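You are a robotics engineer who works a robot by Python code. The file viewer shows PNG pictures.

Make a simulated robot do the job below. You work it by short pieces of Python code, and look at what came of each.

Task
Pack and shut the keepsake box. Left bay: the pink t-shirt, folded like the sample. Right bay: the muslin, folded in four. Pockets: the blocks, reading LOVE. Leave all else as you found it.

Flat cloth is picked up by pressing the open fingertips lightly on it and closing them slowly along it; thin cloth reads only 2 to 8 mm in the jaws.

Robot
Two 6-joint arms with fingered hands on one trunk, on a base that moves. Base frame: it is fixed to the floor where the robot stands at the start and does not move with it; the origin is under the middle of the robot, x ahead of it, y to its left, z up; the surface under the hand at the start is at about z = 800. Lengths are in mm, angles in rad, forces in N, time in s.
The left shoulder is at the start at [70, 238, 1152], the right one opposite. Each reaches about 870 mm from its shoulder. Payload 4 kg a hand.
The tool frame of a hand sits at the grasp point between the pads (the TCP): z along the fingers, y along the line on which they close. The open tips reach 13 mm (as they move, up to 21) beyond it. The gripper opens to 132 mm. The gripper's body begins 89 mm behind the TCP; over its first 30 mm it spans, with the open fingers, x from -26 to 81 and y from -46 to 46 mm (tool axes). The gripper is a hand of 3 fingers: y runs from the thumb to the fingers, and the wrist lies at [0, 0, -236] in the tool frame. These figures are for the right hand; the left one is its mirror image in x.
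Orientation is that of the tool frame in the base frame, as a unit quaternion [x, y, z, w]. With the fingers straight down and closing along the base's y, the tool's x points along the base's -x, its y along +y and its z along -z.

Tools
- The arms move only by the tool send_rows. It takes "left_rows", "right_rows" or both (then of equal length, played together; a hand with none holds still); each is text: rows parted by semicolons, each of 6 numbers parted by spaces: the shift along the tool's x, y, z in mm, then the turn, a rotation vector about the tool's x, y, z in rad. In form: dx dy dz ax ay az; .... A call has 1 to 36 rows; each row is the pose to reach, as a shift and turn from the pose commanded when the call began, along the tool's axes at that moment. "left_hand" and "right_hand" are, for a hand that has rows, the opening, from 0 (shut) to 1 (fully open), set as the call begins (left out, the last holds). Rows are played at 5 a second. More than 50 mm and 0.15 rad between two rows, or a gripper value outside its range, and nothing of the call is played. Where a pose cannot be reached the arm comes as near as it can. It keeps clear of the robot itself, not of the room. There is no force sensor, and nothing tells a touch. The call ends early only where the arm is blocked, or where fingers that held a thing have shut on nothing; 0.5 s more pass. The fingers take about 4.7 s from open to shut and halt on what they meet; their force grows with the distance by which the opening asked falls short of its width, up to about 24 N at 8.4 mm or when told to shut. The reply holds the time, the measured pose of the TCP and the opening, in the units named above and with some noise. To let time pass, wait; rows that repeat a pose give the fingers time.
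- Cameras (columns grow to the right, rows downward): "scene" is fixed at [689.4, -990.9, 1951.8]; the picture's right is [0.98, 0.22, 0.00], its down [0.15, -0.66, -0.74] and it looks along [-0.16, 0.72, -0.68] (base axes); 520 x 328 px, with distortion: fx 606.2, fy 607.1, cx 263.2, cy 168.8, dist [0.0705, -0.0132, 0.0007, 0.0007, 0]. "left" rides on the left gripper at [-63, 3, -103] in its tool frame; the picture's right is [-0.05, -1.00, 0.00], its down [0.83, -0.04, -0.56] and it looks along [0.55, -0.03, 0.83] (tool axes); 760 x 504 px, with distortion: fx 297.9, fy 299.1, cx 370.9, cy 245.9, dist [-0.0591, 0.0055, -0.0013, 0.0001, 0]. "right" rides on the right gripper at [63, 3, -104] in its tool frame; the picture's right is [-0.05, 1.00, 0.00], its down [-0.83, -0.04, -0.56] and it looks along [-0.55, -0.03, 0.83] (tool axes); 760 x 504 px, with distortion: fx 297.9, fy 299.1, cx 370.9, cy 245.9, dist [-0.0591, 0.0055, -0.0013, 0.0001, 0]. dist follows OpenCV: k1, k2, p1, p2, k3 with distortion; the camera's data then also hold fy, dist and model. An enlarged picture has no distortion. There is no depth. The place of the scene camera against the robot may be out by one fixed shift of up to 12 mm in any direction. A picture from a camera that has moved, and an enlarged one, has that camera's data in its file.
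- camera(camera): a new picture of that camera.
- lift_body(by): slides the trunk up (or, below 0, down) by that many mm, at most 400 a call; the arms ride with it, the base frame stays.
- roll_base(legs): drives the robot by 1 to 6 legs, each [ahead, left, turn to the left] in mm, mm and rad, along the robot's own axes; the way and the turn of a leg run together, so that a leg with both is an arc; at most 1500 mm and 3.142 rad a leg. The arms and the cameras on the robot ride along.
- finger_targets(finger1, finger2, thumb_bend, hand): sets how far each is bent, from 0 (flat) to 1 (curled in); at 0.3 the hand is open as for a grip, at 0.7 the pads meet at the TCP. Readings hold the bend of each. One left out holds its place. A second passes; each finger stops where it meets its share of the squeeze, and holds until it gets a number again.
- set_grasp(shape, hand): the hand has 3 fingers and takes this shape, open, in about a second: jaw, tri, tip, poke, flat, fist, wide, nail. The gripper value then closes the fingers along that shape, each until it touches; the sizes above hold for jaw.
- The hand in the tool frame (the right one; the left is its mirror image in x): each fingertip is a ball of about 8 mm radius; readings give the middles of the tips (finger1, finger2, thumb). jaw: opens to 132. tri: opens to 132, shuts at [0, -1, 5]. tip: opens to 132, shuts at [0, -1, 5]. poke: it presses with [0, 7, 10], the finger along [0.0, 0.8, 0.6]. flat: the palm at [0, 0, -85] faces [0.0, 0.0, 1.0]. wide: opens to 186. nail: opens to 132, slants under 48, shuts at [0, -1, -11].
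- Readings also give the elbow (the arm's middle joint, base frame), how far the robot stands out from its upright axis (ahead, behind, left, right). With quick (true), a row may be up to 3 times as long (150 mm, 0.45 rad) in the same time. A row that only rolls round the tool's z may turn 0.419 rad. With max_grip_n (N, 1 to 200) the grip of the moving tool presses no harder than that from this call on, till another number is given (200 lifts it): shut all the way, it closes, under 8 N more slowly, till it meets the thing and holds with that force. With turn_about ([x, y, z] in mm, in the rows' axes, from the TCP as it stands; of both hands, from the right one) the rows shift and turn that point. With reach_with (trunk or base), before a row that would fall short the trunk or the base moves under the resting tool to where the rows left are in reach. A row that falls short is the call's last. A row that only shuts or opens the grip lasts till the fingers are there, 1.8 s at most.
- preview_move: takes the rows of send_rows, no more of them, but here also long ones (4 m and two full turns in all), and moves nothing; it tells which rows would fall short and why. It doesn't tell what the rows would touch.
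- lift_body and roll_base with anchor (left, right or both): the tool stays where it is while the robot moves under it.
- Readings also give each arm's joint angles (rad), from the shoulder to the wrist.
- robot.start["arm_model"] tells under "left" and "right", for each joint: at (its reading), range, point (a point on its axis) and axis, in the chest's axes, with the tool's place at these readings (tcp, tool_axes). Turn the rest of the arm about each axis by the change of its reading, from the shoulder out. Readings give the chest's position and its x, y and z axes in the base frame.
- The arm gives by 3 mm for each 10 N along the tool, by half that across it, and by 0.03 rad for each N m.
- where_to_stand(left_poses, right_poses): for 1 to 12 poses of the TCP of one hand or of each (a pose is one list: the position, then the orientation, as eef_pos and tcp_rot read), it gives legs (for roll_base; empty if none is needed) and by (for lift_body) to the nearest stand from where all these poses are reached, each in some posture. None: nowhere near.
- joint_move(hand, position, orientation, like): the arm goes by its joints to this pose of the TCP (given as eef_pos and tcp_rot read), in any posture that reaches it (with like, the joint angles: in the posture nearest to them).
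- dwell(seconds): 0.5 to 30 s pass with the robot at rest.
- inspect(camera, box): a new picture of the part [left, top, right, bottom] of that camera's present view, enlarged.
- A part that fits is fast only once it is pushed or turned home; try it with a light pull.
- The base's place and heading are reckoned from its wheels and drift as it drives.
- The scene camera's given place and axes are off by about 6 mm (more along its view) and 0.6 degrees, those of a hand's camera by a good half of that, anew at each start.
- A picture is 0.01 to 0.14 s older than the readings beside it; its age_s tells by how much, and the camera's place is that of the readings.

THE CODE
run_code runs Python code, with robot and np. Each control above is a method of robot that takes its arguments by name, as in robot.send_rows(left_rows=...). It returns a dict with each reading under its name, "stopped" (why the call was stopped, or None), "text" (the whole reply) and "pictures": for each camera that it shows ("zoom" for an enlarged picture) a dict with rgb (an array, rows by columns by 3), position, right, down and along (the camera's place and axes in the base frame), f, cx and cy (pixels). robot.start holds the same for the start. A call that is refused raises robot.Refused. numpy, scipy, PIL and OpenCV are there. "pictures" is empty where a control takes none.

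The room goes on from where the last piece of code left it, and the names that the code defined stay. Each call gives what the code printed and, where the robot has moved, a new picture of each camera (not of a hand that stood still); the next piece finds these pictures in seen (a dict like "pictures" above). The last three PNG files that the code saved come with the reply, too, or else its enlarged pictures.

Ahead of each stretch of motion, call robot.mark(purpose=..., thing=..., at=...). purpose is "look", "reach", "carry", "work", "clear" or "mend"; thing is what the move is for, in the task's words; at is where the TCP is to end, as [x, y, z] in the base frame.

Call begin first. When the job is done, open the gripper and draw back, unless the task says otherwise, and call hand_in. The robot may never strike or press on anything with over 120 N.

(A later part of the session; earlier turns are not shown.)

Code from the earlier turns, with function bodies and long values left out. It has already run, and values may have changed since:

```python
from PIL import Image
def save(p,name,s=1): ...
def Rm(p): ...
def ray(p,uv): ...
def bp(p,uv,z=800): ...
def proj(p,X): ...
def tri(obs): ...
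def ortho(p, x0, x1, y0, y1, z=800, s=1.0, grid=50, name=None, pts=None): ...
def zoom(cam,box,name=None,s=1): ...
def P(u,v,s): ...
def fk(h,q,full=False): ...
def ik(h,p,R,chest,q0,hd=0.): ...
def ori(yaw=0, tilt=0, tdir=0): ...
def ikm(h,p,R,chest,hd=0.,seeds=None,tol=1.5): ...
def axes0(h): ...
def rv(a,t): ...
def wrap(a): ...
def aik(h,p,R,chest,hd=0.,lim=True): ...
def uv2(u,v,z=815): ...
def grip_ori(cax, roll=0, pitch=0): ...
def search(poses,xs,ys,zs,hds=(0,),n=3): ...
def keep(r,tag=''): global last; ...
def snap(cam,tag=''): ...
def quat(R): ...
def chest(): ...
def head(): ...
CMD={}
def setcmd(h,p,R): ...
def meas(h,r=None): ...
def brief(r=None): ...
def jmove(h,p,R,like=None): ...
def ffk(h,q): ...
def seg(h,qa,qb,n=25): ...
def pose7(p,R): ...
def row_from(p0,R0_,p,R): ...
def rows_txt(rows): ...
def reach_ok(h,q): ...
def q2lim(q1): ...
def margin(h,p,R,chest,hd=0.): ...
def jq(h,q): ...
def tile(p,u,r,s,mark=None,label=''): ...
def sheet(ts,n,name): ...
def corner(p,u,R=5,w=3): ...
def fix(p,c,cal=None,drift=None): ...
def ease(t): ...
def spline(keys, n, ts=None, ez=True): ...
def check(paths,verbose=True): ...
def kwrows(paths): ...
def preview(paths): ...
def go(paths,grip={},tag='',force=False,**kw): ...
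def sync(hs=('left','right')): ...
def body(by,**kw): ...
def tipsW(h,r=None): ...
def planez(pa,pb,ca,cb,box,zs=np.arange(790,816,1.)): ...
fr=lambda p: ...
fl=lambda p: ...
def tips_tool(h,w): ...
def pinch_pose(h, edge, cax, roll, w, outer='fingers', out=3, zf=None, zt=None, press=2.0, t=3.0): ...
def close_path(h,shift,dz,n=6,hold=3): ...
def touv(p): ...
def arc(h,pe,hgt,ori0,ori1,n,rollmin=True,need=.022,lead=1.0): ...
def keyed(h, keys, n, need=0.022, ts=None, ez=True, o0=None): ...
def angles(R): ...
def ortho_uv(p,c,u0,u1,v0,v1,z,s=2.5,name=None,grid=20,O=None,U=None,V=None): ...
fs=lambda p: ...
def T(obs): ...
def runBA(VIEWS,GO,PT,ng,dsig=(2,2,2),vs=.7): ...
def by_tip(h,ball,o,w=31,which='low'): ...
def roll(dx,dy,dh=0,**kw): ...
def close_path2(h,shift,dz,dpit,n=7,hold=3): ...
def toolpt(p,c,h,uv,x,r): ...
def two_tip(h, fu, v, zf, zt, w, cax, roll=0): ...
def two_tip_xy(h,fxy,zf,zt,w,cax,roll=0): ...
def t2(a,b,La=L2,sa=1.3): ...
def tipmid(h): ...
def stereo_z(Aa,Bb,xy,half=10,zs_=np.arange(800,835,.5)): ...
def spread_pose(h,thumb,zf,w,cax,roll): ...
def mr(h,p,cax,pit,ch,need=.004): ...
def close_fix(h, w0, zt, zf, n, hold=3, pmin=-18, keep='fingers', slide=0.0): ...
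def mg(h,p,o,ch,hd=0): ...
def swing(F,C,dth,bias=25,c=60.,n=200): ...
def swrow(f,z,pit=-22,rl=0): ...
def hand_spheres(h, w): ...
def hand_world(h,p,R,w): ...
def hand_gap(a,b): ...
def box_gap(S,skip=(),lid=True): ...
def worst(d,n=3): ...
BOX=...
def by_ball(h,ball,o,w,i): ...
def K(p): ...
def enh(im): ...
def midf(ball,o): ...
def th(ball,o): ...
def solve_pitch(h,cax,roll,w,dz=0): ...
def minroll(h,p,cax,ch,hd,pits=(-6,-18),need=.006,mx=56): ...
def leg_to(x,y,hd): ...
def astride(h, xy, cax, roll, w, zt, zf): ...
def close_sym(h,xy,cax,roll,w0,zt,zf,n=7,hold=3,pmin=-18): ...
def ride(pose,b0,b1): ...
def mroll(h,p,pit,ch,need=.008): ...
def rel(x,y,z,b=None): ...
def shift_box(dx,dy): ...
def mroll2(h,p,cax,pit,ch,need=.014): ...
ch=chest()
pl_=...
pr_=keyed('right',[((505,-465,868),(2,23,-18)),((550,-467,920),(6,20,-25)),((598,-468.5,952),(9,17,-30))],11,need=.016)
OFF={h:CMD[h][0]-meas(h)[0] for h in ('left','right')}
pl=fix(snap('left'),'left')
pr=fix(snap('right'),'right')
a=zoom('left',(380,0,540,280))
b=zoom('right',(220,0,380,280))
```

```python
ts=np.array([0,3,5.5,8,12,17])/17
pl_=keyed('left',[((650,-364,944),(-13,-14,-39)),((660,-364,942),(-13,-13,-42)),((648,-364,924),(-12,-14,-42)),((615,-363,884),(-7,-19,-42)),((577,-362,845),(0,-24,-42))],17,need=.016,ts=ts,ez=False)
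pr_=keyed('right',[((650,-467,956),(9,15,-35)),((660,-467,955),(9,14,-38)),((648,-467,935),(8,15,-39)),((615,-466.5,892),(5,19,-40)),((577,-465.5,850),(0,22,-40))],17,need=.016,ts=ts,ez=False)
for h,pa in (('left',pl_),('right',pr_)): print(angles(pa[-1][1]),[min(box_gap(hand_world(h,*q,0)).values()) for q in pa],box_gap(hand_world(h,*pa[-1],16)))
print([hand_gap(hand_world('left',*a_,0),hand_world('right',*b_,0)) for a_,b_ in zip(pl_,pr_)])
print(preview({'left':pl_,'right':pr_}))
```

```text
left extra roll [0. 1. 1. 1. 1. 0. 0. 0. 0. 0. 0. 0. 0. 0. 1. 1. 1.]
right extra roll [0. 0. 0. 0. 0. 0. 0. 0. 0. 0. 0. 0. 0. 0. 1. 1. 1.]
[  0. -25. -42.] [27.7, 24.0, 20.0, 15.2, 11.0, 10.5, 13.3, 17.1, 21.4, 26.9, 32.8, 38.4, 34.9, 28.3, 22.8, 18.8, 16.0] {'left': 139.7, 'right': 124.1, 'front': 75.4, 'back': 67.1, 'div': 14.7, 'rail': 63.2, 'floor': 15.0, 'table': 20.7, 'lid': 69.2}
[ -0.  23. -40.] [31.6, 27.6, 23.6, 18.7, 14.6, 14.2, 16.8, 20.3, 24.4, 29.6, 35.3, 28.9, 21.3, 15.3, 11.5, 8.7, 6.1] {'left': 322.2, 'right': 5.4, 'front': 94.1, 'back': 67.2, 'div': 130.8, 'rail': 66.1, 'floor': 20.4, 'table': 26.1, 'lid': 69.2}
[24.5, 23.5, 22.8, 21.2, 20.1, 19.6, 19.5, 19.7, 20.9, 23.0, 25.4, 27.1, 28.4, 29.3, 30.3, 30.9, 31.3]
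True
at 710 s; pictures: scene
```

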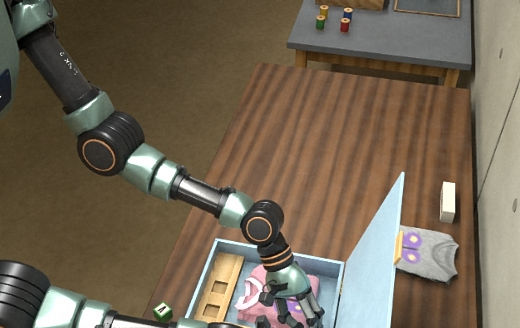

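```python
print('right wall foot',bp(pr,(100,259),807),'divider foot',bp(pl,(650,270),807))
sh=lambda pa:[(p+[0,2*max(0,(i-9)/7),0],R) for i,(p,R) in enumerate(pa)]
pl_,pr_=sh(pl_),sh(pr_)
robot.mark(purpose='carry',thing='muslin',at=pr_[-1][0].tolist())
go({'left':pl_,'right':pr_},tag='lay muslin 3')
pl=fix(snap('left'),'left'); pr=fix(snap('right'),'right')
o1=ortho(pl,430,700,-530,-290,z=812,s=2.6,grid=50); o2=ortho(pr,430,700,-530,-290,z=812,s=2.6,grid=50)
Image.fromarray(np.hstack([o1,o2])).save('o.png')
a=zoom('left',(220,0,500,300)); b=zoom('right',(260,0,540,320))
Image.fromarray(np.hstack([a['rgb'],b['rgb']])).save('z.png')
```

```text
right wall foot [ 504.52 -509.61  807.  ] divider foot [ 518.7  -313.19  807.  ]
left n 17 min margin 0.019 at 7 step 13.9 0.036
right n 17 min margin 0.02 at 16 step 14.5 0.035
t 713.9 stopped None base [-20.6, -405.4, 0.003] chest [-16.9, -406.7, 1489.8]
  left [ 574.  -359.8  846. ] w 0.0 err [-3.   0.2  1. ] [-1. -1.  1.] q [0.332, -0.155, 0.0, 0.663, 0.826, -0.401, -0.846] tips [[-11.8, 3.7, 6.3], [12.2, 4.4, 5.0], [0.4, -7.2, 4.2]]
  right [ 573.6 -463.5  850.9] w 1.6 err [-3.4  0.   0.9] [-1. -3. -2.] q [0.298, -0.157, 0.0, 0.761, 0.616, -0.45, -0.63] tips [[12.5, 2.8, 4.4], [-11.0, -0.2, 4.2], [-0.4, -10.0, 1.9]]
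at 714 s; pictures: scene, right, left, o.png, z.png
```

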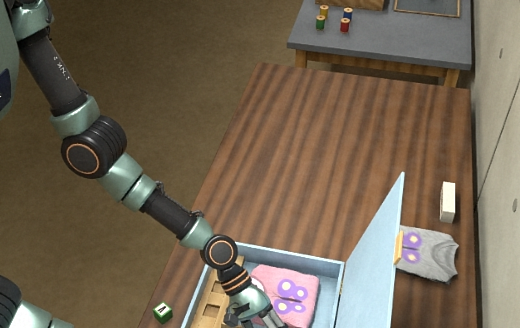

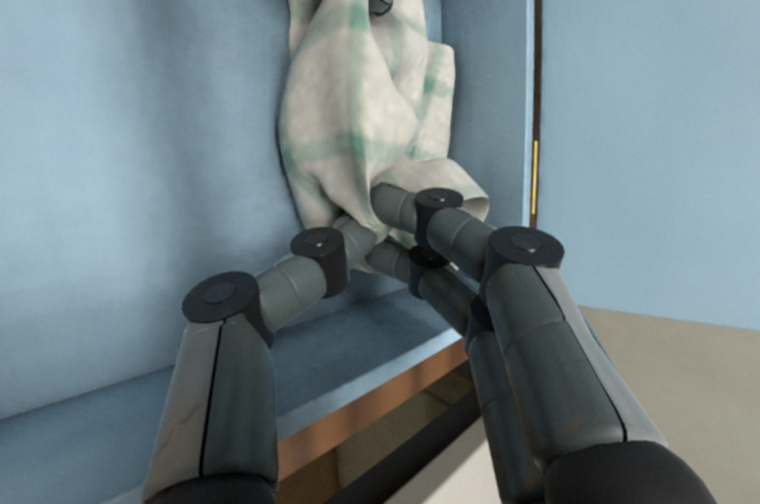

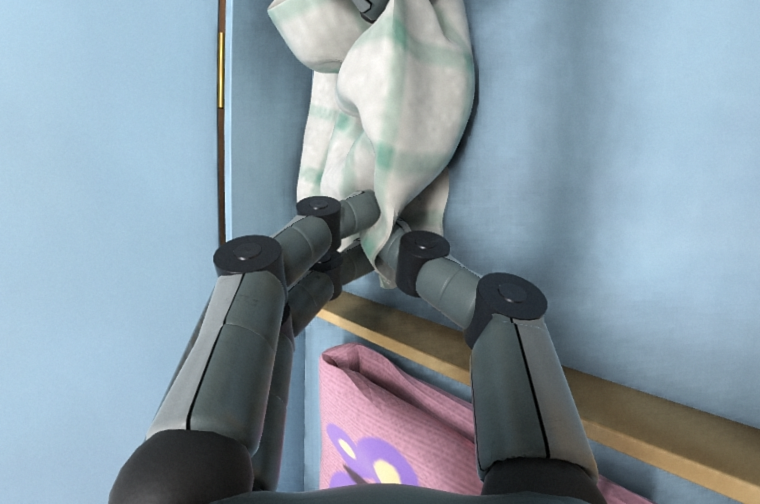

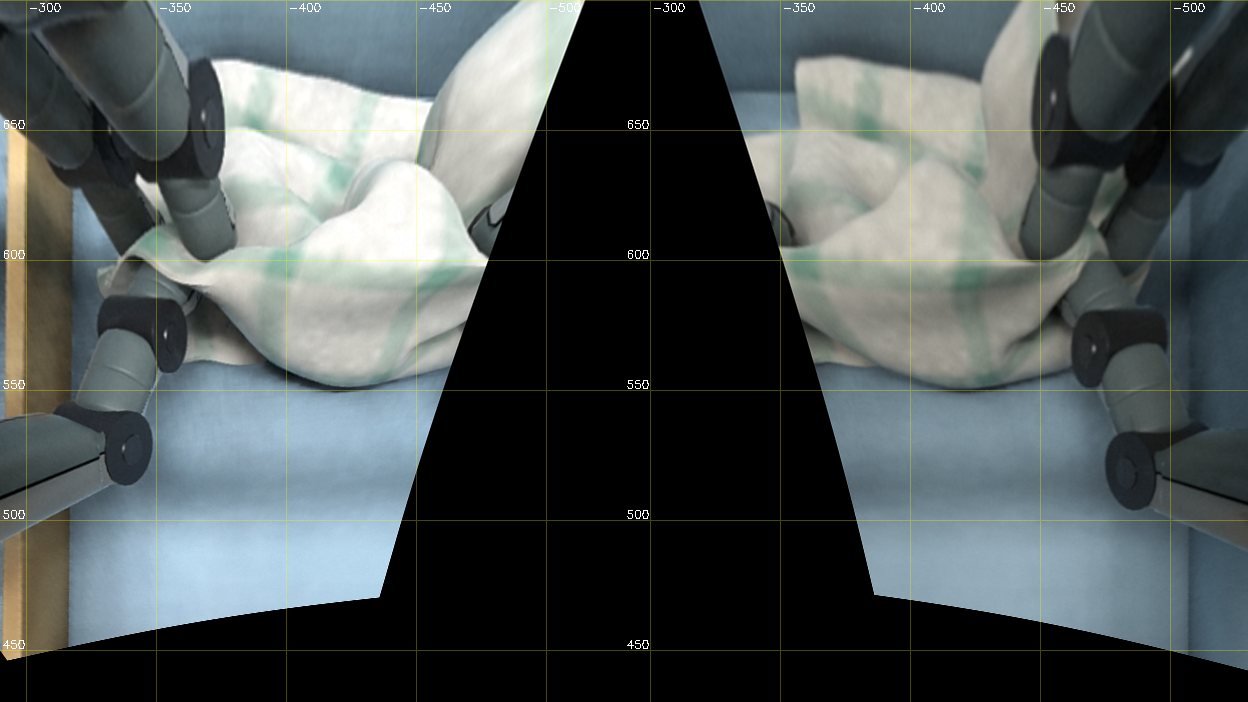

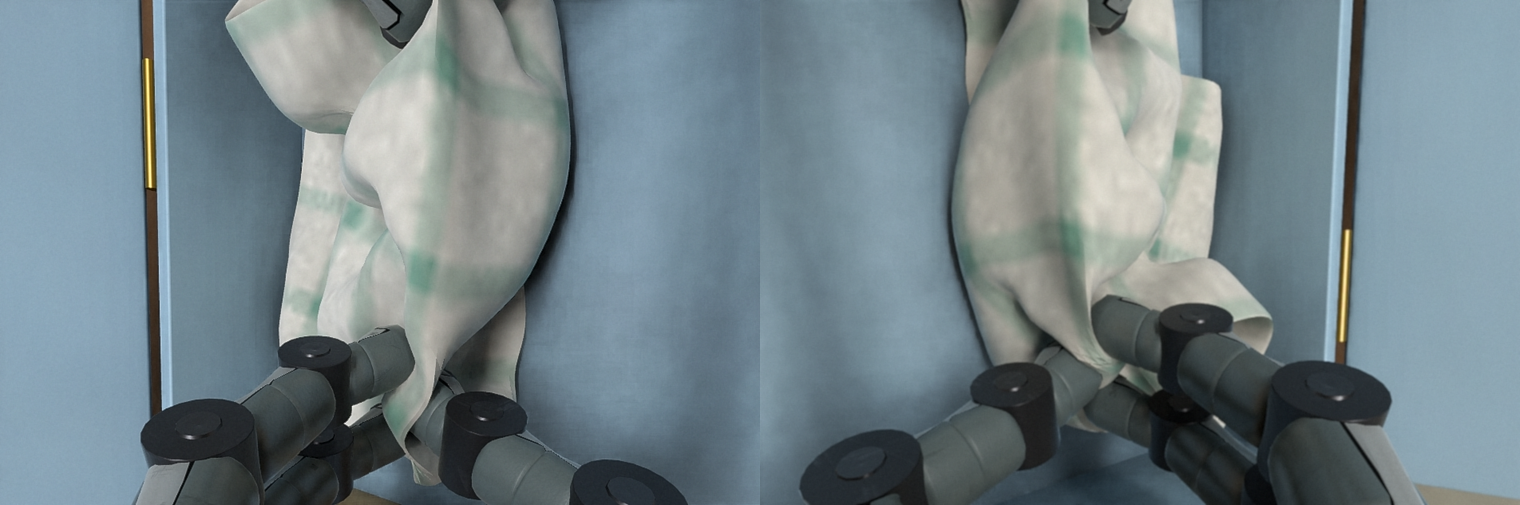

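```python
ts=np.array([0,4,8,12,15,19])/19
pl_=keyed('left',[((574,-360,846),(0,-25,-42)),((548,-360,842),(0,-26,-36)),((515,-360,838),(0,-27,-26)),((497,-360,846),(0,-27,-22)),((490,-352,905),(0,-30,-15))],19,need=.016,ts=ts,ez=False)
pr_=keyed('right',[((574,-463,851),(0,23,-40)),((548,-462,846),(0,24,-35)),((515,-461,842),(0,25,-26)),((497,-461,850),(0,26,-22)),((490,-468,908),(0,28,-15))],19,need=.016,ts=ts,ez=False)
for h,pa in (('left',pl_),('right',pr_)): print(angles(pa[-1][1]),[min(box_gap(hand_world(h,*q,18)).values()) for q in pa])
print(min(hand_gap(hand_world('left',*a_,18),hand_world('right',*b_,18)) for a_,b_ in zip(pl_,pr_)))
print(preview({'left':pl_,'right':pr_}))
```

```text
left extra roll [0. 0. 0. 0. 1. 1. 1. 1. 2. 2. 2. 2. 3. 3. 3. 3. 3. 2. 1.]
right extra roll [0. 0. 0. 1. 1. 1. 2. 2. 2. 2. 2. 2. 2. 2. 2. 2. 2. 1. 1.]
[  0. -31. -15.] [13.0, 13.1, 13.1, 13.0, 12.8, 12.7, 12.7, 12.7, 12.0, 11.4, 11.0, 11.2, 12.7, 15.9, 20.3, 26.5, 32.3, 41.3, 56.2]
[  0.  29. -15.] [7.4, 7.4, 7.5, 7.4, 7.1, 6.7, 6.3, 5.9, 6.4, 7.1, 8.0, 8.8, 9.5, 10.8, 13.3, 16.3, 24.3, 30.3, 40.9]
31.4
True
at 714 s; pictures: scene
```

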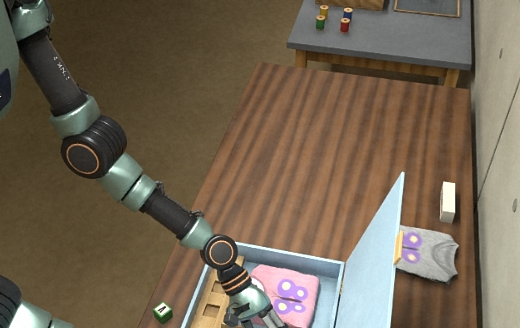

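```python
robot.mark(purpose='clear',thing='muslin',at=pr_[-1][0].tolist())
go({'left':pl_,'right':pr_},{'left':18,'right':18},tag='release muslin')
pl=fix(snap('left'),'left'); pr=fix(snap('right'),'right')
o1=ortho(pl,430,700,-530,-290,z=812,s=2.6,grid=50); o2=ortho(pr,430,700,-530,-290,z=812,s=2.6,grid=50)
Image.fromarray(np.hstack([o1,o2])).save('o.png')
a=zoom('left',(150,0,450,280)); b=zoom('right',(310,0,610,300))
Image.fromarray(np.hstack([a['rgb'],b['rgb']])).save('z.png')
```

```text
left n 19 min margin 0.02 at 14 step 20.8 0.05
right n 19 min margin 0.021 at 10 step 20.4 0.044
t 718.1 stopped None base [-20.6, -405.4, 0.003] chest [-17.1, -406.8, 1489.7]
  left [ 487.  -351.8  906.9] w 18.3 err [-3.   0.2  1.9] [-1. -4.  2.] q [0.141, -0.138, 0.0, 1.278, 0.435, -1.194, -0.187] tips [[-12.1, 17.2, 5.0], [12.1, 17.2, 4.4], [0.2, -18.6, 3.4]]
  right [ 487.  -468.4  909.9] w 17.6 err [-3.  -0.4  1.9] [-5. -6.  3.] q [0.134, -0.145, 0.0, 1.311, 0.384, -1.211, -0.168] tips [[11.4, 16.9, 5.0], [-11.7, 16.7, 4.4], [0.5, -19.2, 4.4]]
at 718 s; pictures: scene, right, left, o.png, z.png
```

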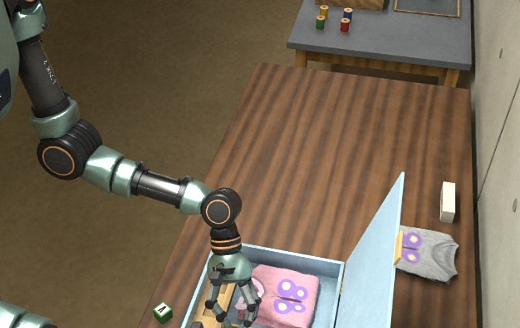

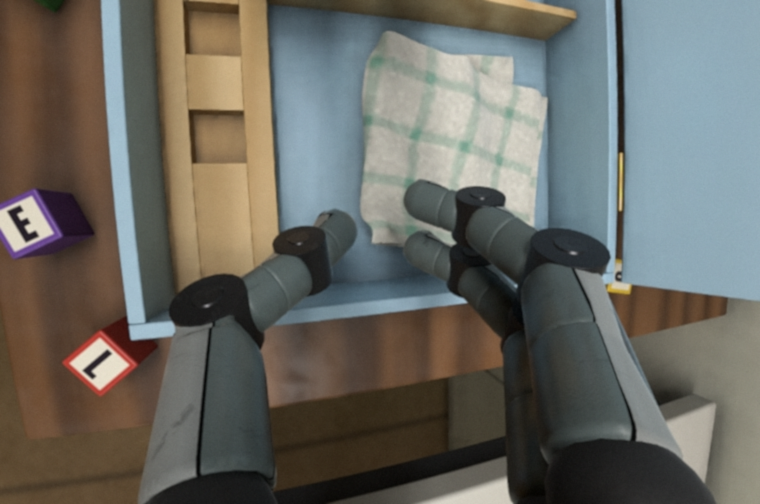

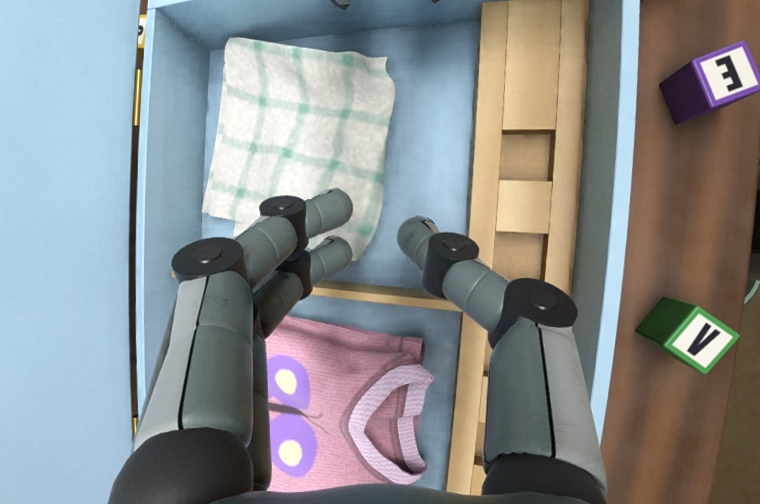

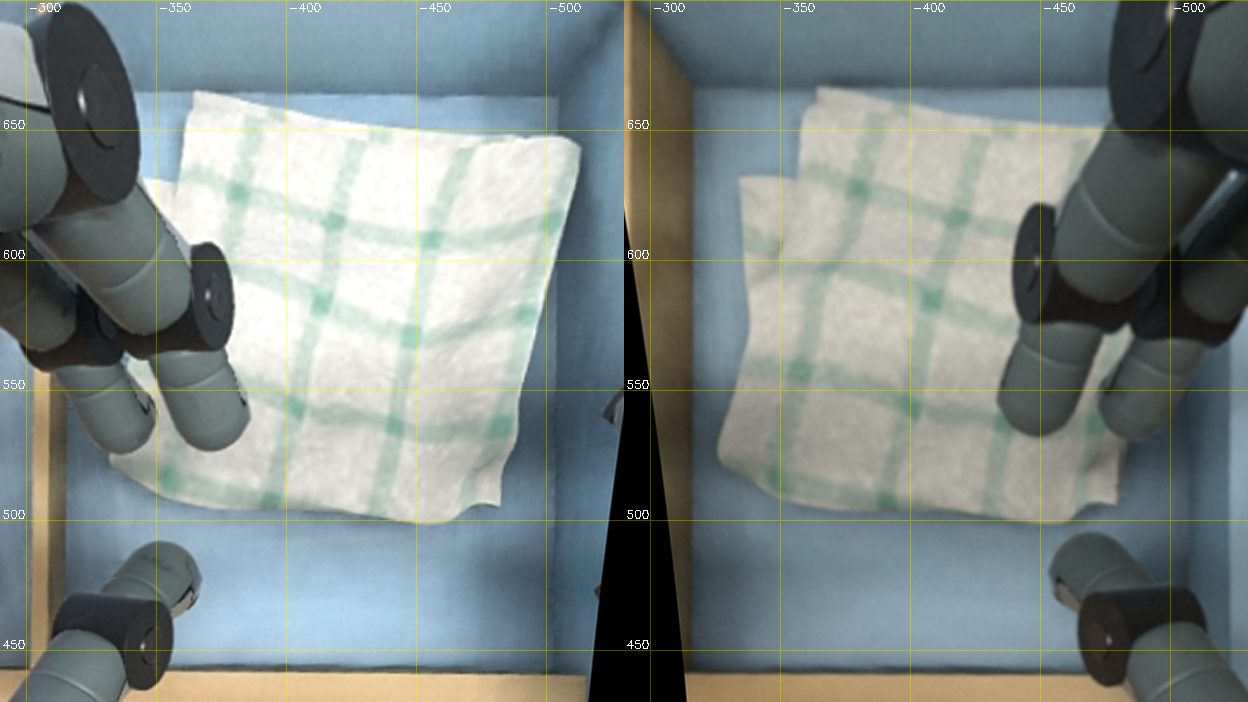

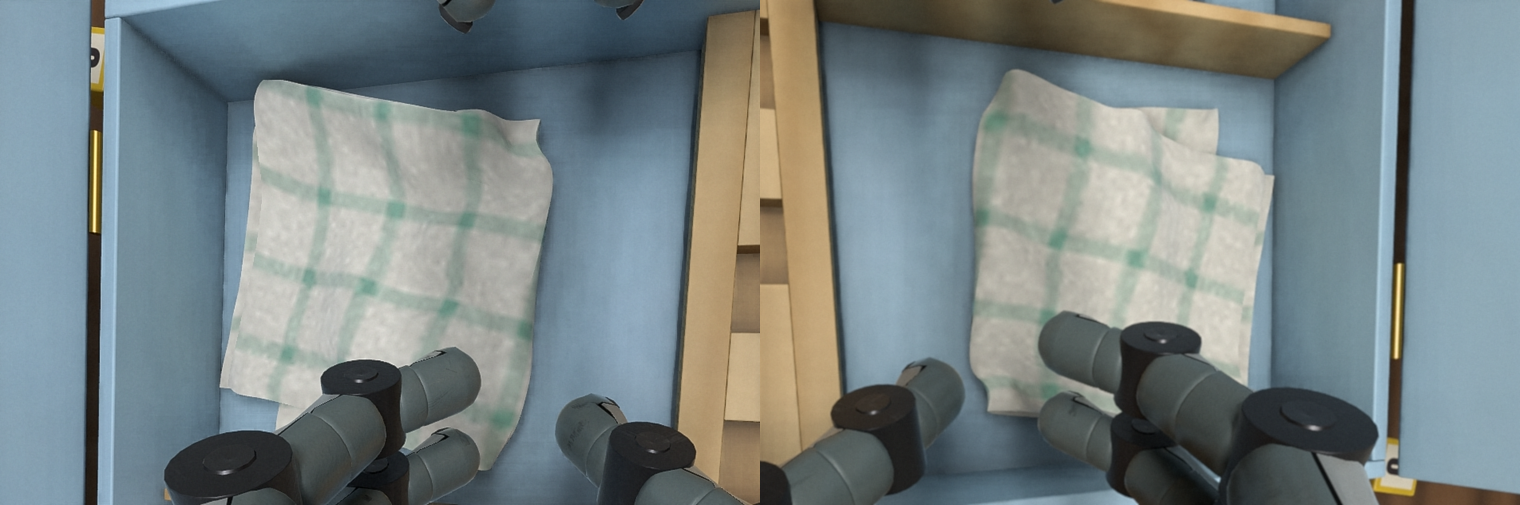

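```python
zL=zoom('right',(50,305,170,405)); zE=zoom('right',(0,175,105,270)); zE2=zoom('left',(650,30,760,135)); zV=zoom('left',(625,285,750,385)); zO=zoom('right',(585,245,660,305))
im=np.vstack([np.hstack([zL['rgb'],zE['rgb']]),np.hstack([zV['rgb'],zE2['rgb']])]); Image.fromarray(im).save('z.png'); save(zO,'zo.png')
o1=ortho(pl,250,400,-570,-240,z=830.5,s=3,grid=20); o2=ortho(pr,250,400,-570,-240,z=830.5,s=3,grid=20)
Image.fromarray(np.vstack([o1,o2])).save('o.png')
```

```text
at 718 s; pictures: z.png, zo.png, o.png
```

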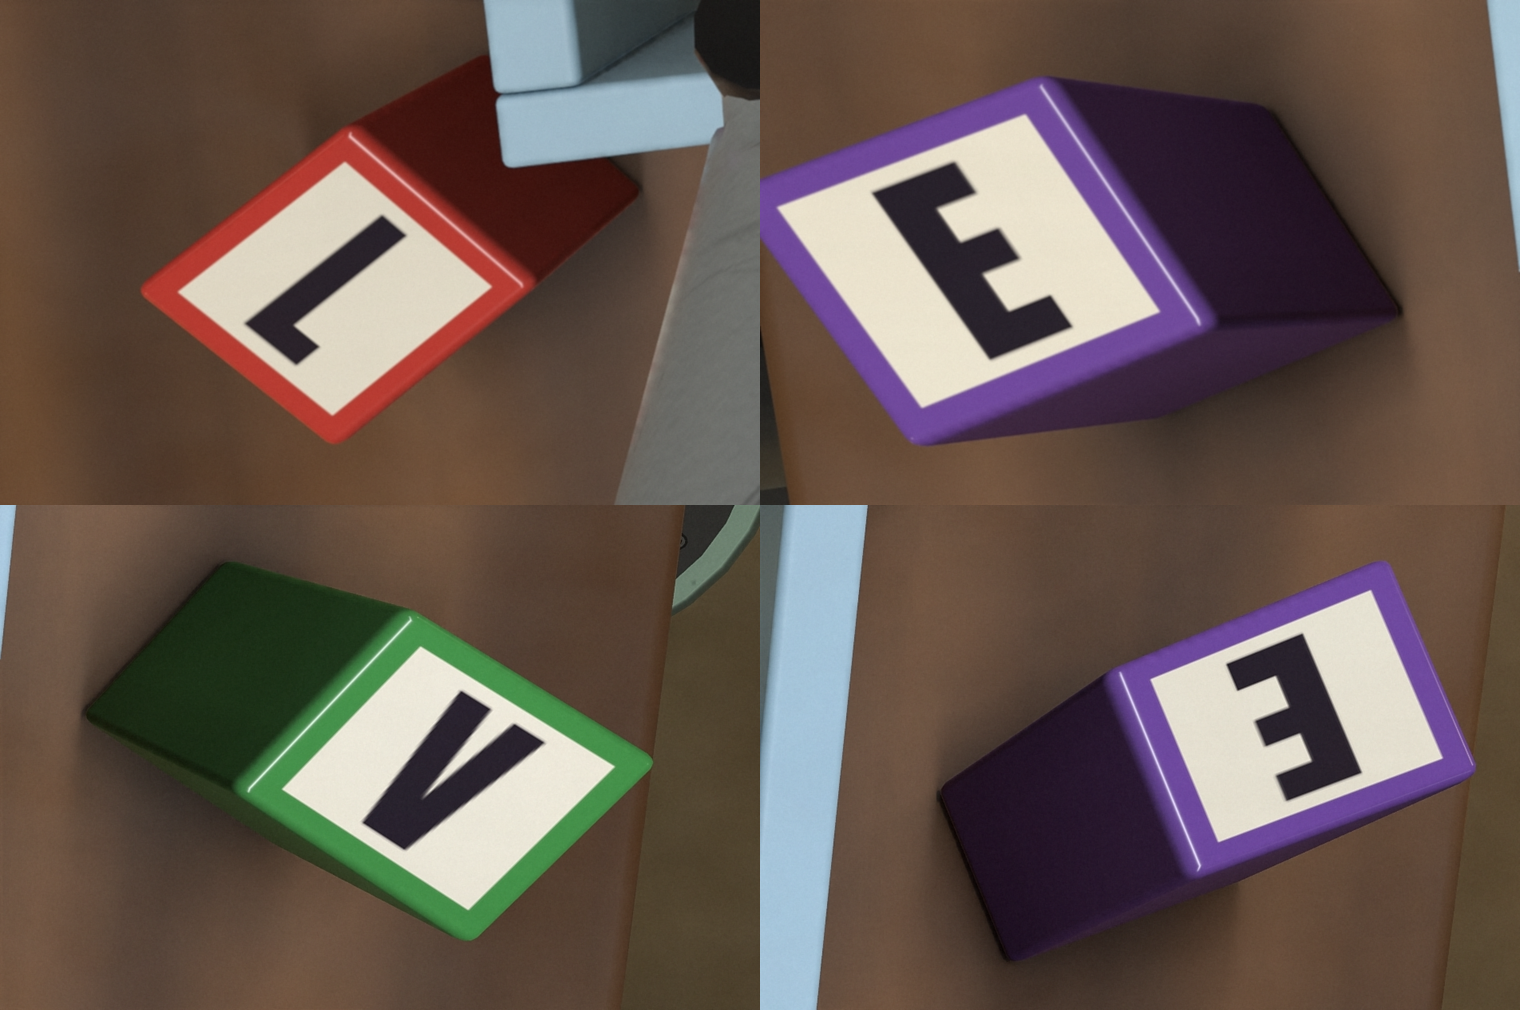

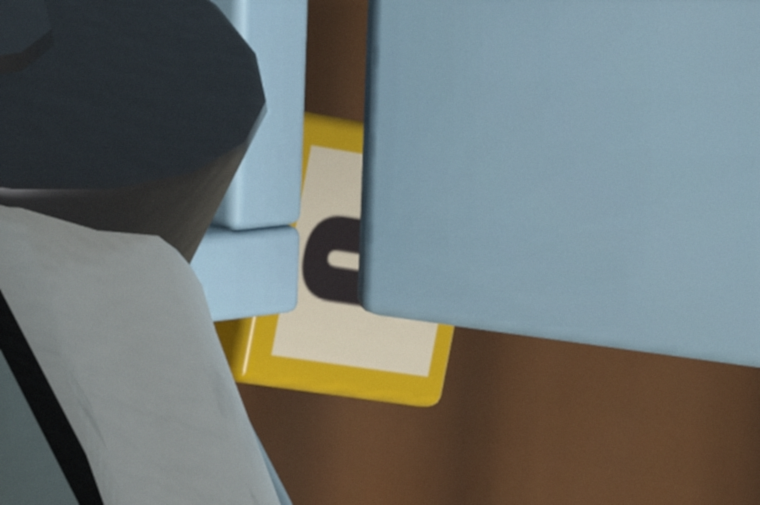

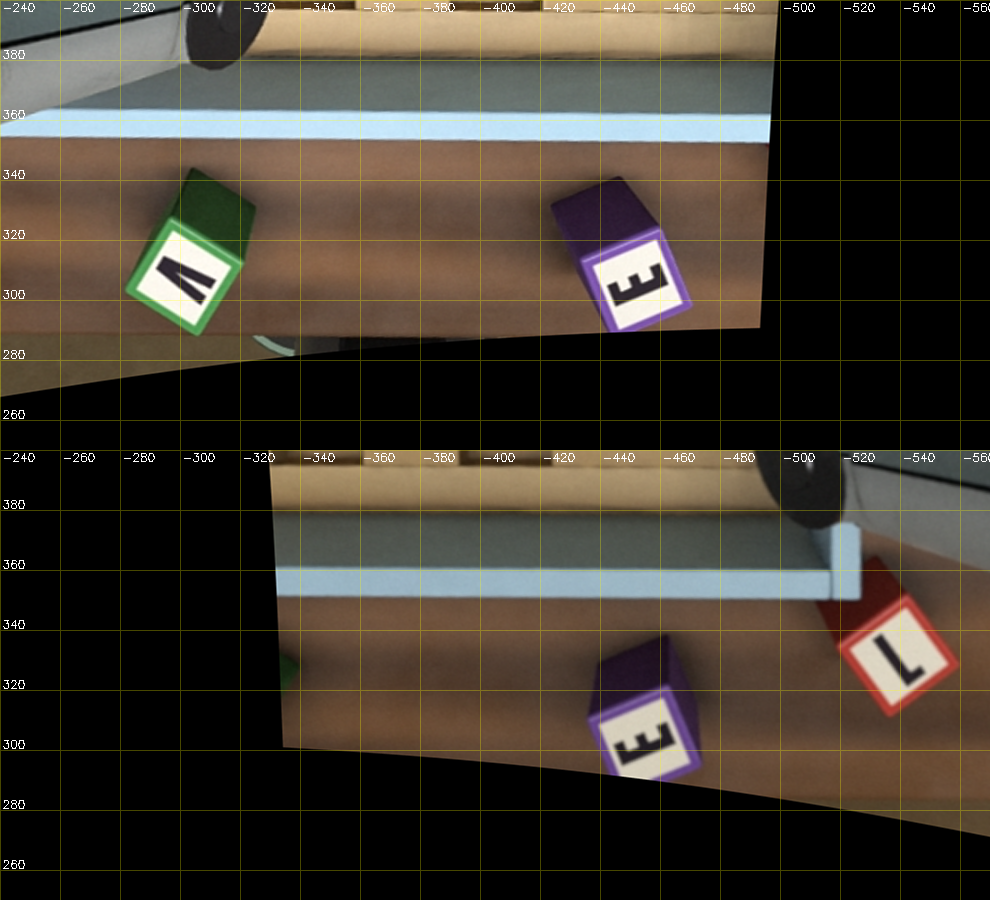

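```python
for bx,cz in ((80,1320),(80,1290),(80,1260),(70,1260)):
    ch=np.array([bx+3,-407,cz],float)
    print(bx,cz,'O',[margin('right',np.array([735,-517,823.]),grip_ori(0,r,pt),ch,0)[0] for r,pt in ((25,0),(30,0),(30,-5),(30,-8))],
      'hover',margin('right',np.array([715,-570,890.]),grip_ori(0,30,-8),ch,0)[0],
      'left',[mroll2('left',(x,-353,z),0,6,ch) for x,z in ((595,890),(604,826),(628,826))])
for r in (20,25,30):
    print(r,box_gap(hand_world('right',np.array([735,-517,823.]),grip_ori(0,r,-4),46)))
```

```text
80 1320 O [-1, -1, -0.011, 0.058] hover 0.204 left [28, 24, 19]
80 1290 O [-0.001, -1, 0.08, 0.115] hover 0.228 left [29, 26, 21]
80 1260 O [0.074, 0.06, 0.125, 0.154] hover 0.248 left [34, 27, 22]
70 1260 O [0.018, -0.013, 0.092, 0.126] hover 0.228 left [32, 25, 20]
20 {'left': 369.1, 'right': 2.7, 'front': 285.1, 'back': 2.7, 'div': 194.0, 'rail': 226.8, 'floor': 17.3, 'table': 6.7, 'lid': 1.2}
25 {'left': 380.0, 'right': 4.6, 'front': 285.4, 'back': 4.6, 'div': 194.6, 'rail': 227.0, 'floor': 17.4, 'table': 5.9, 'lid': 0.6}
30 {'left': 390.3, 'right': 6.2, 'front': 285.8, 'back': 6.2, 'div': 194.3, 'rail': 227.1, 'floor': 17.4, 'table': 5.2, 'lid': 1.8}
at 718 s; pictures: none, as the robot has not moved
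```

```python
pl_=keyed('left',[((492,-348,1000),(0,-32,-4)),((497,-346,1100),(0,-33,6))],9,need=.016)
pr_=keyed('right',[((540,-530,1000),(0,30,-12)),((615,-572,1100),(0,30,-8))],9,need=.016)
for h,pa in (('left',pl_),('right',pr_)): print(angles(pa[-1][1]),min(min(box_gap(hand_world(h,*q,38)).values()) for q in pa))
for h,pa in (('left',pl_),('right',pr_)):
    print(h,[min(box_gap(hand_world(h,pa[-1][0]+d,pa[-1][1],38)).values()) for d in ([50,0,0],[100,0,0],[100,0,-100],[100,0,-210])])
robot.mark(purpose='reach',thing='O block',at=[715,-572,890])
go({'left':pl_,'right':pr_},{'right':38},tag='stage for O')
```

```text
[  0. -33.   6.] 67.1
[ 0. 30. -8.] 46.7
left [127.9, 79.6, 53.5, 24.7]
right [60.3, 44.7, 47.5, 43.9]
left n 9 min margin 0.022 at 0 step 29.0 0.055
right n 9 min margin 0.045 at 0 step 37.0 0.018
t 720.9 stopped None base [-20.6, -405.4, 0.003] chest [-15.6, -407.3, 1489.7]
  left [ 493.4 -346.  1101.9] w 18.3 err [-3.6  0.   1.9] [ 2. -4.  1.] q [0.414, -0.133, 0.0, 1.538, 0.497, -1.963, 0.279] tips [[-12.1, 17.2, 5.0], [12.1, 17.2, 4.4], [0.2, -18.6, 3.4]]
  right [ 611.  -571.6 1102. ] w 37.1 err [-4.   0.4  2. ] [-0. -3.  1.] q [0.648, 0.096, 0.0, 1.187, 0.611, -1.691, 0.026] tips [[11.6, 27.5, 5.3], [-12.7, 27.3, 5.8], [0.2, -28.6, 3.7]]
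at 721 s; pictures: scene, right, left
```

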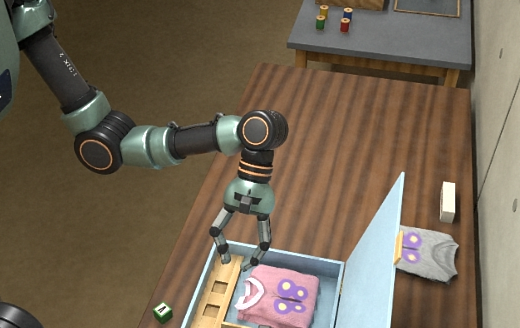

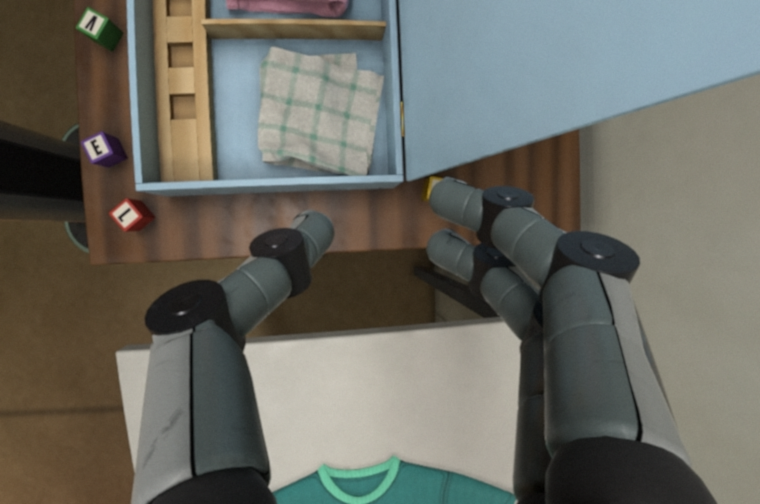

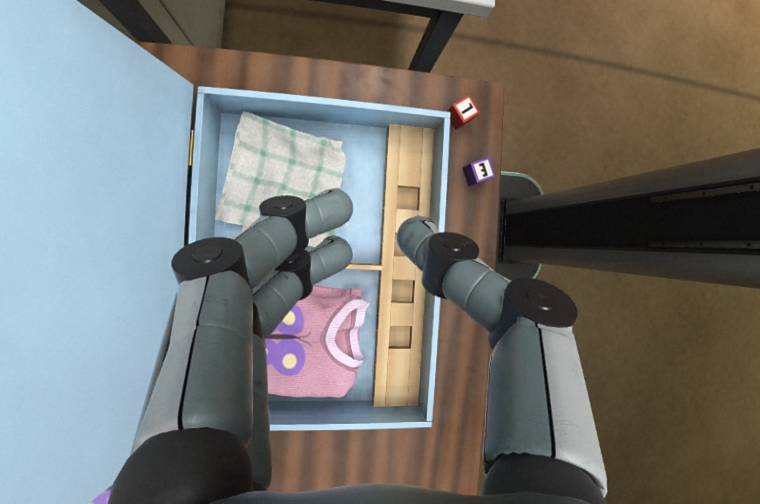

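```python
roll(100,0,0)
body(-208)
pl=fix(snap('left'),'left'); pr=fix(snap('right'),'right')
o1=ortho(pl,480,700,-530,-290,z=810,s=3,grid=20,name='o.png')
zO=zoom('right',(330,60,480,200),'zo.png')
```

```text
t 724.9 stopped stopped in leg 1: the robot was blocked (the scanner: something stands in the base's way); the commanded pose is now the measured one base [51.9, -406.7, 0.004] chest [51.8, -407.2, 1489.8]
  left [ 560.8 -346.2 1101.9] w 18.3 err [0. 0. 0.] [0. 0. 0.] q [0.414, -0.133, 0.0, 1.538, 0.497, -1.963, 0.279] tips [[-12.1, 17.2, 5.0], [12.1, 17.2, 4.4], [0.2, -18.6, 3.4]]
  right [ 678.3 -571.8 1102.1] w 37.1 err [0. 0. 0.] [0. 0. 0.] q [0.648, 0.096, 0.0, 1.185, 0.611, -1.691, 0.026] tips [[11.6, 27.5, 5.3], [-12.7, 27.3, 5.8], [0.2, -28.6, 3.7]]
t 728.0 stopped None base [51.9, -406.7, 0.004] chest [50.8, -407.2, 1281.8]
  left [ 560.7 -346.3  894.9] w 18.3 err [0. 0. 0.] [0. 0. 0.] q [0.417, -0.133, 0.0, 1.538, 0.499, -1.963, 0.279] tips [[-12.1, 17.2, 5.0], [12.1, 17.2, 4.4], [0.2, -18.6, 3.4]]
  right [ 678.  -572.2  895.3] w 37.1 err [0. 0. 0.] [0. 0. 0.] q [0.649, 0.096, 0.0, 1.185, 0.613, -1.693, 0.026] tips [[11.6, 27.5, 5.3], [-12.7, 27.3, 5.8], [0.2, -28.6, 3.7]]
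at 728 s; pictures: scene, right, left, o.png, zo.png
```

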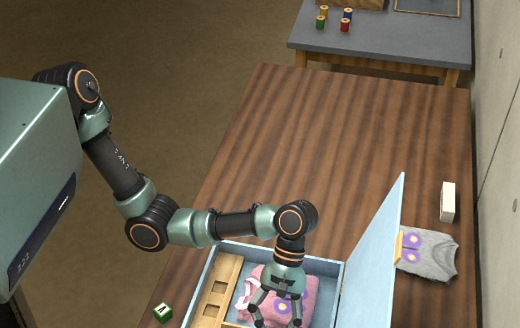

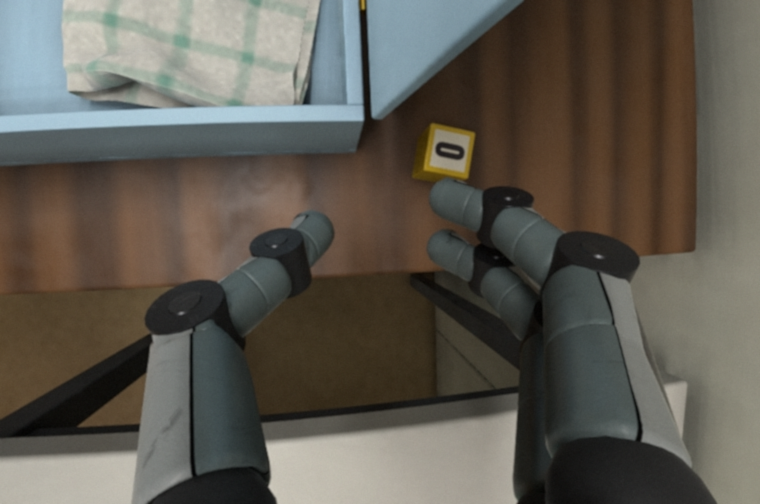

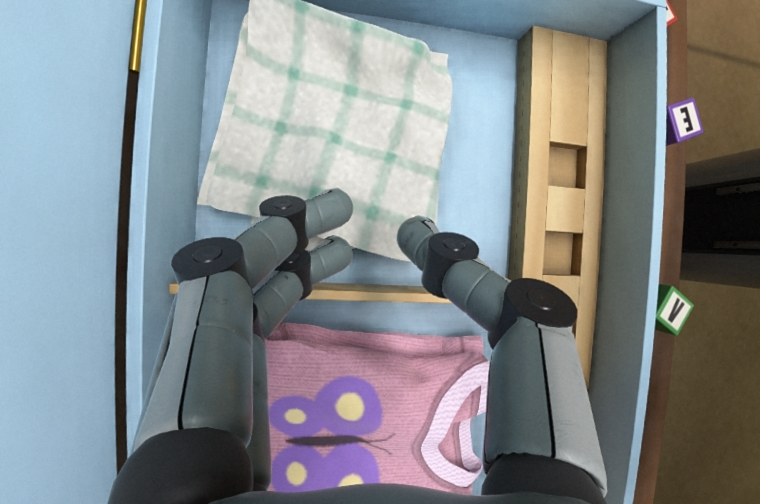

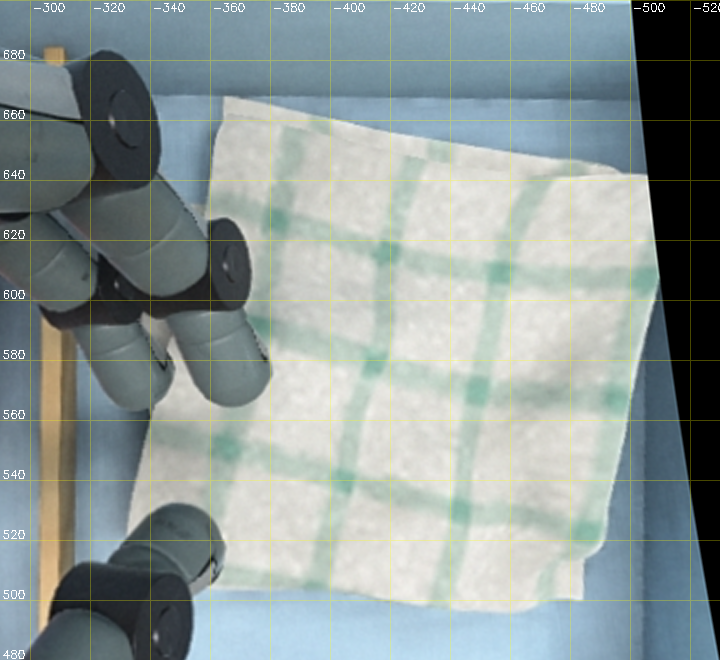

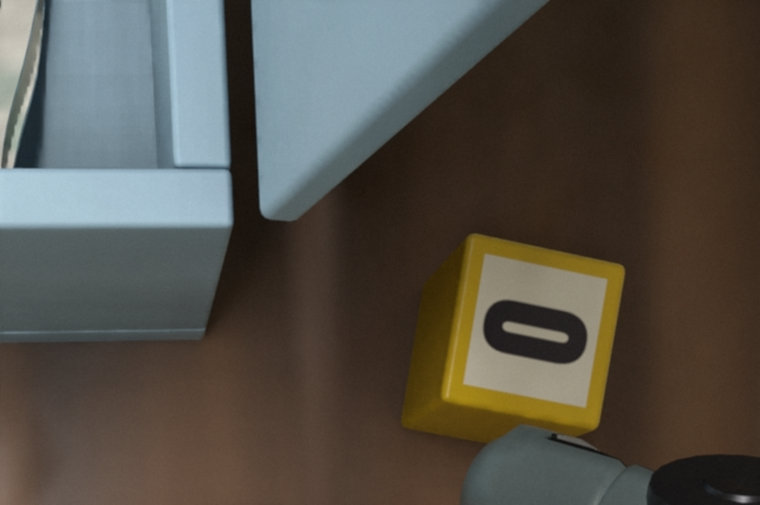

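```python
zf=fix(zO,'right')
def square(p,uvs,z):
    X=np.array([bp(p,uv,z) for uv in uvs])[:,:2]; c=X.mean(0); e=[X[(i+1)%4]-X[i] for i in range(4)]
    ang=np.degrees(np.angle(np.sum([np.exp(4j*np.arctan2(v[1],v[0])) for v in e]))/4)
    return c,round(ang,1),np.round([np.linalg.norm(v) for v in e],1)
for z in (828,829.5,831): print(z,square(zf,[(484,254),(607,279),(587,408),(463,385)],z),square(zf,[(469,232),(626,265),(599,432),(440,401)],z))
print('foot',bp(zf,(401,427),801.3),'box corner foot',bp(zf,(205,338),801.3),'rim',bp(zf,(233,227),864.5),'lid corner',bp(zf,(260,218),866),bp(zf,(298,220),866))
ch=chest()
for dz in (0,-30,-60):
    c2=ch+[0,0,dz]
    print(dz,'O',[margin('right',np.array([735,-517,823.]),grip_ori(cx,r,pt),c2,0)[0] for cx,r,pt in ((-12,25,0),(-12,25,-5),(-12,25,-10),(-12,25,-15))],'left',[mroll2('left',(x,-353,z),0,6,c2) for x,z in ((561,895+dz),(604,826),(628,826))])
```

```text
828 (array([ 734.52, -522.99]), np.float64(-11.3), array([23.6, 23.6, 23.9, 23.6])) (array([ 734.24, -523.2 ]), np.float64(-11.8), array([30.2, 30.7, 30.7, 30.5]))
829.5 (array([ 733.91, -523.35]), np.float64(-11.3), array([23.4, 23.4, 23.7, 23.4])) (array([ 733.63, -523.56]), np.float64(-11.8), array([29.9, 30.4, 30.4, 30.2]))
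831 (array([ 733.31, -523.71]), np.float64(-11.3), array([23.2, 23.2, 23.5, 23.3])) (array([ 733.03, -523.92]), np.float64(-11.8), array([29.7, 30.2, 30.2, 30. ]))
foot [ 715.81 -535.36  801.3 ] box corner foot [ 676.17 -516.54  801.3 ] rim [ 675.92 -516.45  864.5 ] lid corner [ 679.61 -515.76  866.  ] [ 684.97 -516.07  866.  ]
0 O [-1, 0.062, 0.124, 0.166] left [29, 19, 12]
-30 O [0.029, 0.109, 0.159, 0.187] left [29, 20, 14]
-60 O [0.081, 0.142, 0.185, 0.186] left [29, 21, 15]
at 728 s; pictures: none, as the robot has not moved
```

```python
shift_box(-4.5,-5.)
LID=dict(a=np.array([680.,0,865.]),y=(-516,-107))
def box_gap(S,skip=(),lid=True):
    out={}
    for k,b in BOX.items():
        if k in skip: continue
        lo=np.array([x[0] for x in b]);hi=np.array([x[1] for x in b])
        d=np.linalg.norm(np.maximum(0,np.maximum(lo-S[:,:3],S[:,:3]-hi)),axis=1)-S[:,3]; out[k]=round(float(d.min()),1)
    if lid:
        a=LID['a']; e=np.array([80,0,295.]); L=np.linalg.norm(e); e/=L; n=np.array([e[2],0,-e[0]])
        Q=np.c_[(S[:,:3]-a)@e,S[:,1],(S[:,:3]-a)@n]; lo=np.array([0,LID['y'][0],-2]);hi=np.array([L,LID['y'][1],8])
        out['lid']=round(float((np.linalg.norm(np.maximum(0,np.maximum(lo-Q,Q-hi)),axis=1)-S[:,3]).min()),1)
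    return out
for o in [(0,-27,10),(0,-27,4),(0,-27,0),(-25,-27,4),(25,-27,4)]:
    for ball in ((622,-345,815),(646,-351,815)):
        p,_=by_ball('left',ball,o,18,1); R=grip_ori(*o); g=box_gap(hand_world('left',p,R,18))
        print(o,ball,margin('left',p,R,chest(),head())[0],{k:g[k] for k in ('back','div','lid')},(tips_tool('left',18)@R.T+p).round()[[0,2]].ravel())
for r_,pt in ((25,-5),(30,-7),(33,-8)):
    R=grip_ori(-11.3,r_,pt); p=np.array([733,-524,819.5])-R[:,2]*4.5
    print(r_,pt,margin('right',p,R,chest(),head())[0],box_gap(hand_world('right',p,R,38)))
```

```text
(0, -27, 10) (622, -345, 815) 0.098 {'back': 0.5, 'div': 1.5, 'lid': 1.0} [ 624. -366.  826.  588. -355.  827.]
(0, -27, 10) (646, -351, 815) 0.131 {'back': -11.5, 'div': 7.2, 'lid': -22.2} [ 648. -372.  826.  612. -361.  827.]
(0, -27, 4) (622, -345, 815) 0.06 {'back': 6.3, 'div': 2.3, 'lid': 15.9} [ 623. -366.  826.  587. -355.  824.]
(0, -27, 4) (646, -351, 815) 0.089 {'back': -12.0, 'div': 7.9, 'lid': -7.3} [ 647. -372.  826.  611. -361.  824.]
(0, -27, 0) (622, -345, 815) 0.037 {'back': 9.6, 'div': 3.0, 'lid': 19.3} [ 622. -366.  826.  586. -355.  821.]
(0, -27, 0) (646, -351, 815) 0.063 {'back': -12.0, 'div': 8.4, 'lid': -4.4} [ 646. -372.  826.  610. -361.  821.]
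(-25, -27, 4) (622, -345, 815) 0.116 {'back': -1.4, 'div': 0.2, 'lid': -14.3} [ 614. -365.  826.  586. -339.  824.]
(-25, -27, 4) (646, -351, 815) 0.073 {'back': -11.5, 'div': 4.5, 'lid': -37.4} [ 638. -371.  826.  610. -345.  824.]
(25, -27, 4) (622, -345, 815) -0.025 {'back': 10.8, 'div': -3.8, 'lid': 19.8} [ 632. -364.  826.  594. -369.  824.]
(25, -27, 4) (646, -351, 815) 0.0 {'back': -11.0, 'div': 1.0, 'lid': -3.4} [ 656. -370.  826.  618. -375.  824.]
25 -5 0.076 {'left': 387.0, 'right': 4.3, 'front': 283.9, 'back': 4.3, 'div': 198.2, 'rail': 225.4, 'floor': 21.7, 'table': 6.7, 'lid': -4.4}
30 -7 0.099 {'left': 395.7, 'right': 6.3, 'front': 282.2, 'back': 6.3, 'div': 198.2, 'rail': 223.1, 'floor': 20.9, 'table': 6.6, 'lid': -9.9}
33 -8 0.104 {'left': 395.7, 'right': 7.1, 'front': 281.5, 'back': 7.1, 'div': 198.3, 'rail': 222.1, 'floor': 20.6, 'table': 6.1, 'lid': -7.8}
at 728 s; pictures: none, as the robot has not moved
```

```python
w=132
for o in [(0,-26,2),(0,-28,2),(0,-28,0),(0,-30,0)]:
    for ball in ((620,-347,815),(643,-351,815)):
        p,_=by_ball('left',ball,o,w,1); R=grip_ori(*o); g=box_gap(hand_world('left',p,R,w))
        print(o,ball,margin('left',p,R,chest(),head())[0],{k:g[k] for k in ('back','div','lid','rail','floor')},(tips_tool('left',w)@R.T+p).round()[[0,2]].ravel())
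R=grip_ori(-11.3,25,-5); p=np.array([733,-524,819.5])-R[:,2]*4.5; S=hand_world('right',p,R,38)
a_=LID['a']; e=np.array([80,0,295.]); L=np.linalg.norm(e); e/=L; n=np.array([e[2],0,-e[0]])
Q=np.c_[(S[:,:3]-a_)@e,S[:,1],(S[:,:3]-a_)@n]; d=np.linalg.norm(np.maximum(0,np.maximum(np.array([0,-516,-2])-Q,Q-np.array([L,-107,8]))),axis=1)-S[:,3]
for i in np.argsort(d)[:5]: print(S[i].round(),d[i].round(1))
```

```text
(0, -26, 2) (620, -347, 815) -0.055 {'back': 26.7, 'div': 5.3, 'lid': 39.4, 'rail': 21.9, 'floor': -0.5} [ 620. -369.  826.  471. -357.  826.]
(0, -26, 2) (643, -351, 815) -0.029 {'back': 3.7, 'div': 9.0, 'lid': 16.9, 'rail': 43.4, 'floor': -0.5} [ 643. -373.  826.  494. -361.  826.]
(0, -28, 2) (620, -347, 815) -0.034 {'back': 26.6, 'div': 4.0, 'lid': 39.3, 'rail': 22.0, 'floor': -0.5} [ 620. -368.  826.  471. -357.  827.]
(0, -28, 2) (643, -351, 815) -0.01 {'back': 3.6, 'div': 7.7, 'lid': 16.9, 'rail': 43.4, 'floor': -0.5} [ 643. -372.  826.  494. -361.  827.]
(0, -28, 0) (620, -347, 815) -0.045 {'back': 27.7, 'div': 4.1, 'lid': 40.5, 'rail': 20.2, 'floor': -0.5} [ 620. -368.  826.  470. -357.  821.]
(0, -28, 0) (643, -351, 815) -0.02 {'back': 4.7, 'div': 7.8, 'lid': 18.4, 'rail': 40.3, 'floor': -0.5} [ 643. -372.  826.  493. -361.  821.]
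(0, -30, 0) (620, -347, 815) -0.024 {'back': 27.7, 'div': 2.7, 'lid': 40.5, 'rail': 20.2, 'floor': -0.5} [ 620. -368.  827.  470. -357.  822.]
(0, -30, 0) (643, -351, 815) -0.001 {'back': 4.7, 'div': 6.4, 'lid': 18.4, 'rail': 40.2, 'floor': -0.5} [ 643. -372.  827.  493. -361.  822.]
[ 727. -510.  949.   20.] -4.4
[ 726. -517.  954.   10.] 2.8
[ 674. -534.  861.   12.] 7.3
[ 679. -532.  855.   12.] 7.4
[ 674. -534.  861.   12.] 7.8
at 728 s; pictures: none, as the robot has not moved
```

```python
robot.mark(purpose='mend',thing='muslin',at=[546,-352,825])
roll(0,-32,0)
w=132; o=(0,-28,2)
pl_=keyed('left',[by_ball('left',(618,-347,872),(0,-29,2),w,1)],18,need=.014)
pr_=keyed('right',[((700,-590,955),(-8,33,-3))],10,need=.014); pr_=pr_+[pr_[-1]]*8
print([min(box_gap(hand_world('left',*q,w)).values()) for q in pl_[::3]],min(min(box_gap(hand_world('right',*q,38)).values()) for q in pr_))
go({'left':pl_,'right':pr_},{'left':132},tag='over short corner')
pl=fix(snap('left'),'left'); o1=ortho(pl,480,700,-530,-290,z=808,s=3,grid=20,name='o.png'); print(tipsW('left'))
```

```text
t 729.4 stopped None base [44.7, -442.0, -0.0] chest [51.1, -441.4, 1281.8]
  left [ 560.8 -380.1  894.2] w 18.3 err [0. 0. 0.] [0. 0. 0.] q [0.415, -0.133, 0.0, 1.536, 0.497, -1.963, 0.279] tips [[-12.1, 17.2, 5.0], [12.1, 17.2, 4.4], [0.2, -18.6, 3.4]]
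  right [ 678.1 -605.9  894.1] w 37.1 err [0. 0. 0.] [0. 0. 0.] q [0.649, 0.096, 0.0, 1.183, 0.613, -1.691, 0.026] tips [[11.6, 27.5, 5.3], [-12.7, 27.3, 5.8], [0.2, -28.6, 3.7]]
[27.0, 28.1, 30.0, 32.3, 34.7, 36.5] 58.2
left n 18 min margin 0.04 at 9 step 2.3 0.007
right n 18 min margin 0.236 at 9 step 8.8 0.023
t 733.5 stopped None base [44.7, -441.9, -0.0] chest [51.2, -439.3, 1281.8]
  left [ 544.3 -353.1  884.3] w 131.0 err [ 0.1   2.02 -0.39] [-9.  0.  1.] q [0.326, -0.108, 0.0, 1.665, 0.45, -1.967, 0.227] tips [[-12.5, 74.4, 4.5], [10.9, 74.1, 4.3], [-0.1, -75.1, 3.9]]
  right [ 700.3 -588.5  955.4] w 37.1 err [0.3 1.5 0.4] [ 2. -1.  1.] q [0.775, 0.079, 0.0, 1.147, 0.641, -1.761, 0.248] tips [[11.6, 27.5, 5.3], [-12.7, 27.3, 5.8], [0.2, -28.6, 3.7]]
[[ 618.74 -366.13  883.91]
 [ 618.02 -345.66  872.58]
 [ 469.13 -355.18  883.61]]
at 733 s; pictures: scene, right, left, o.png
```

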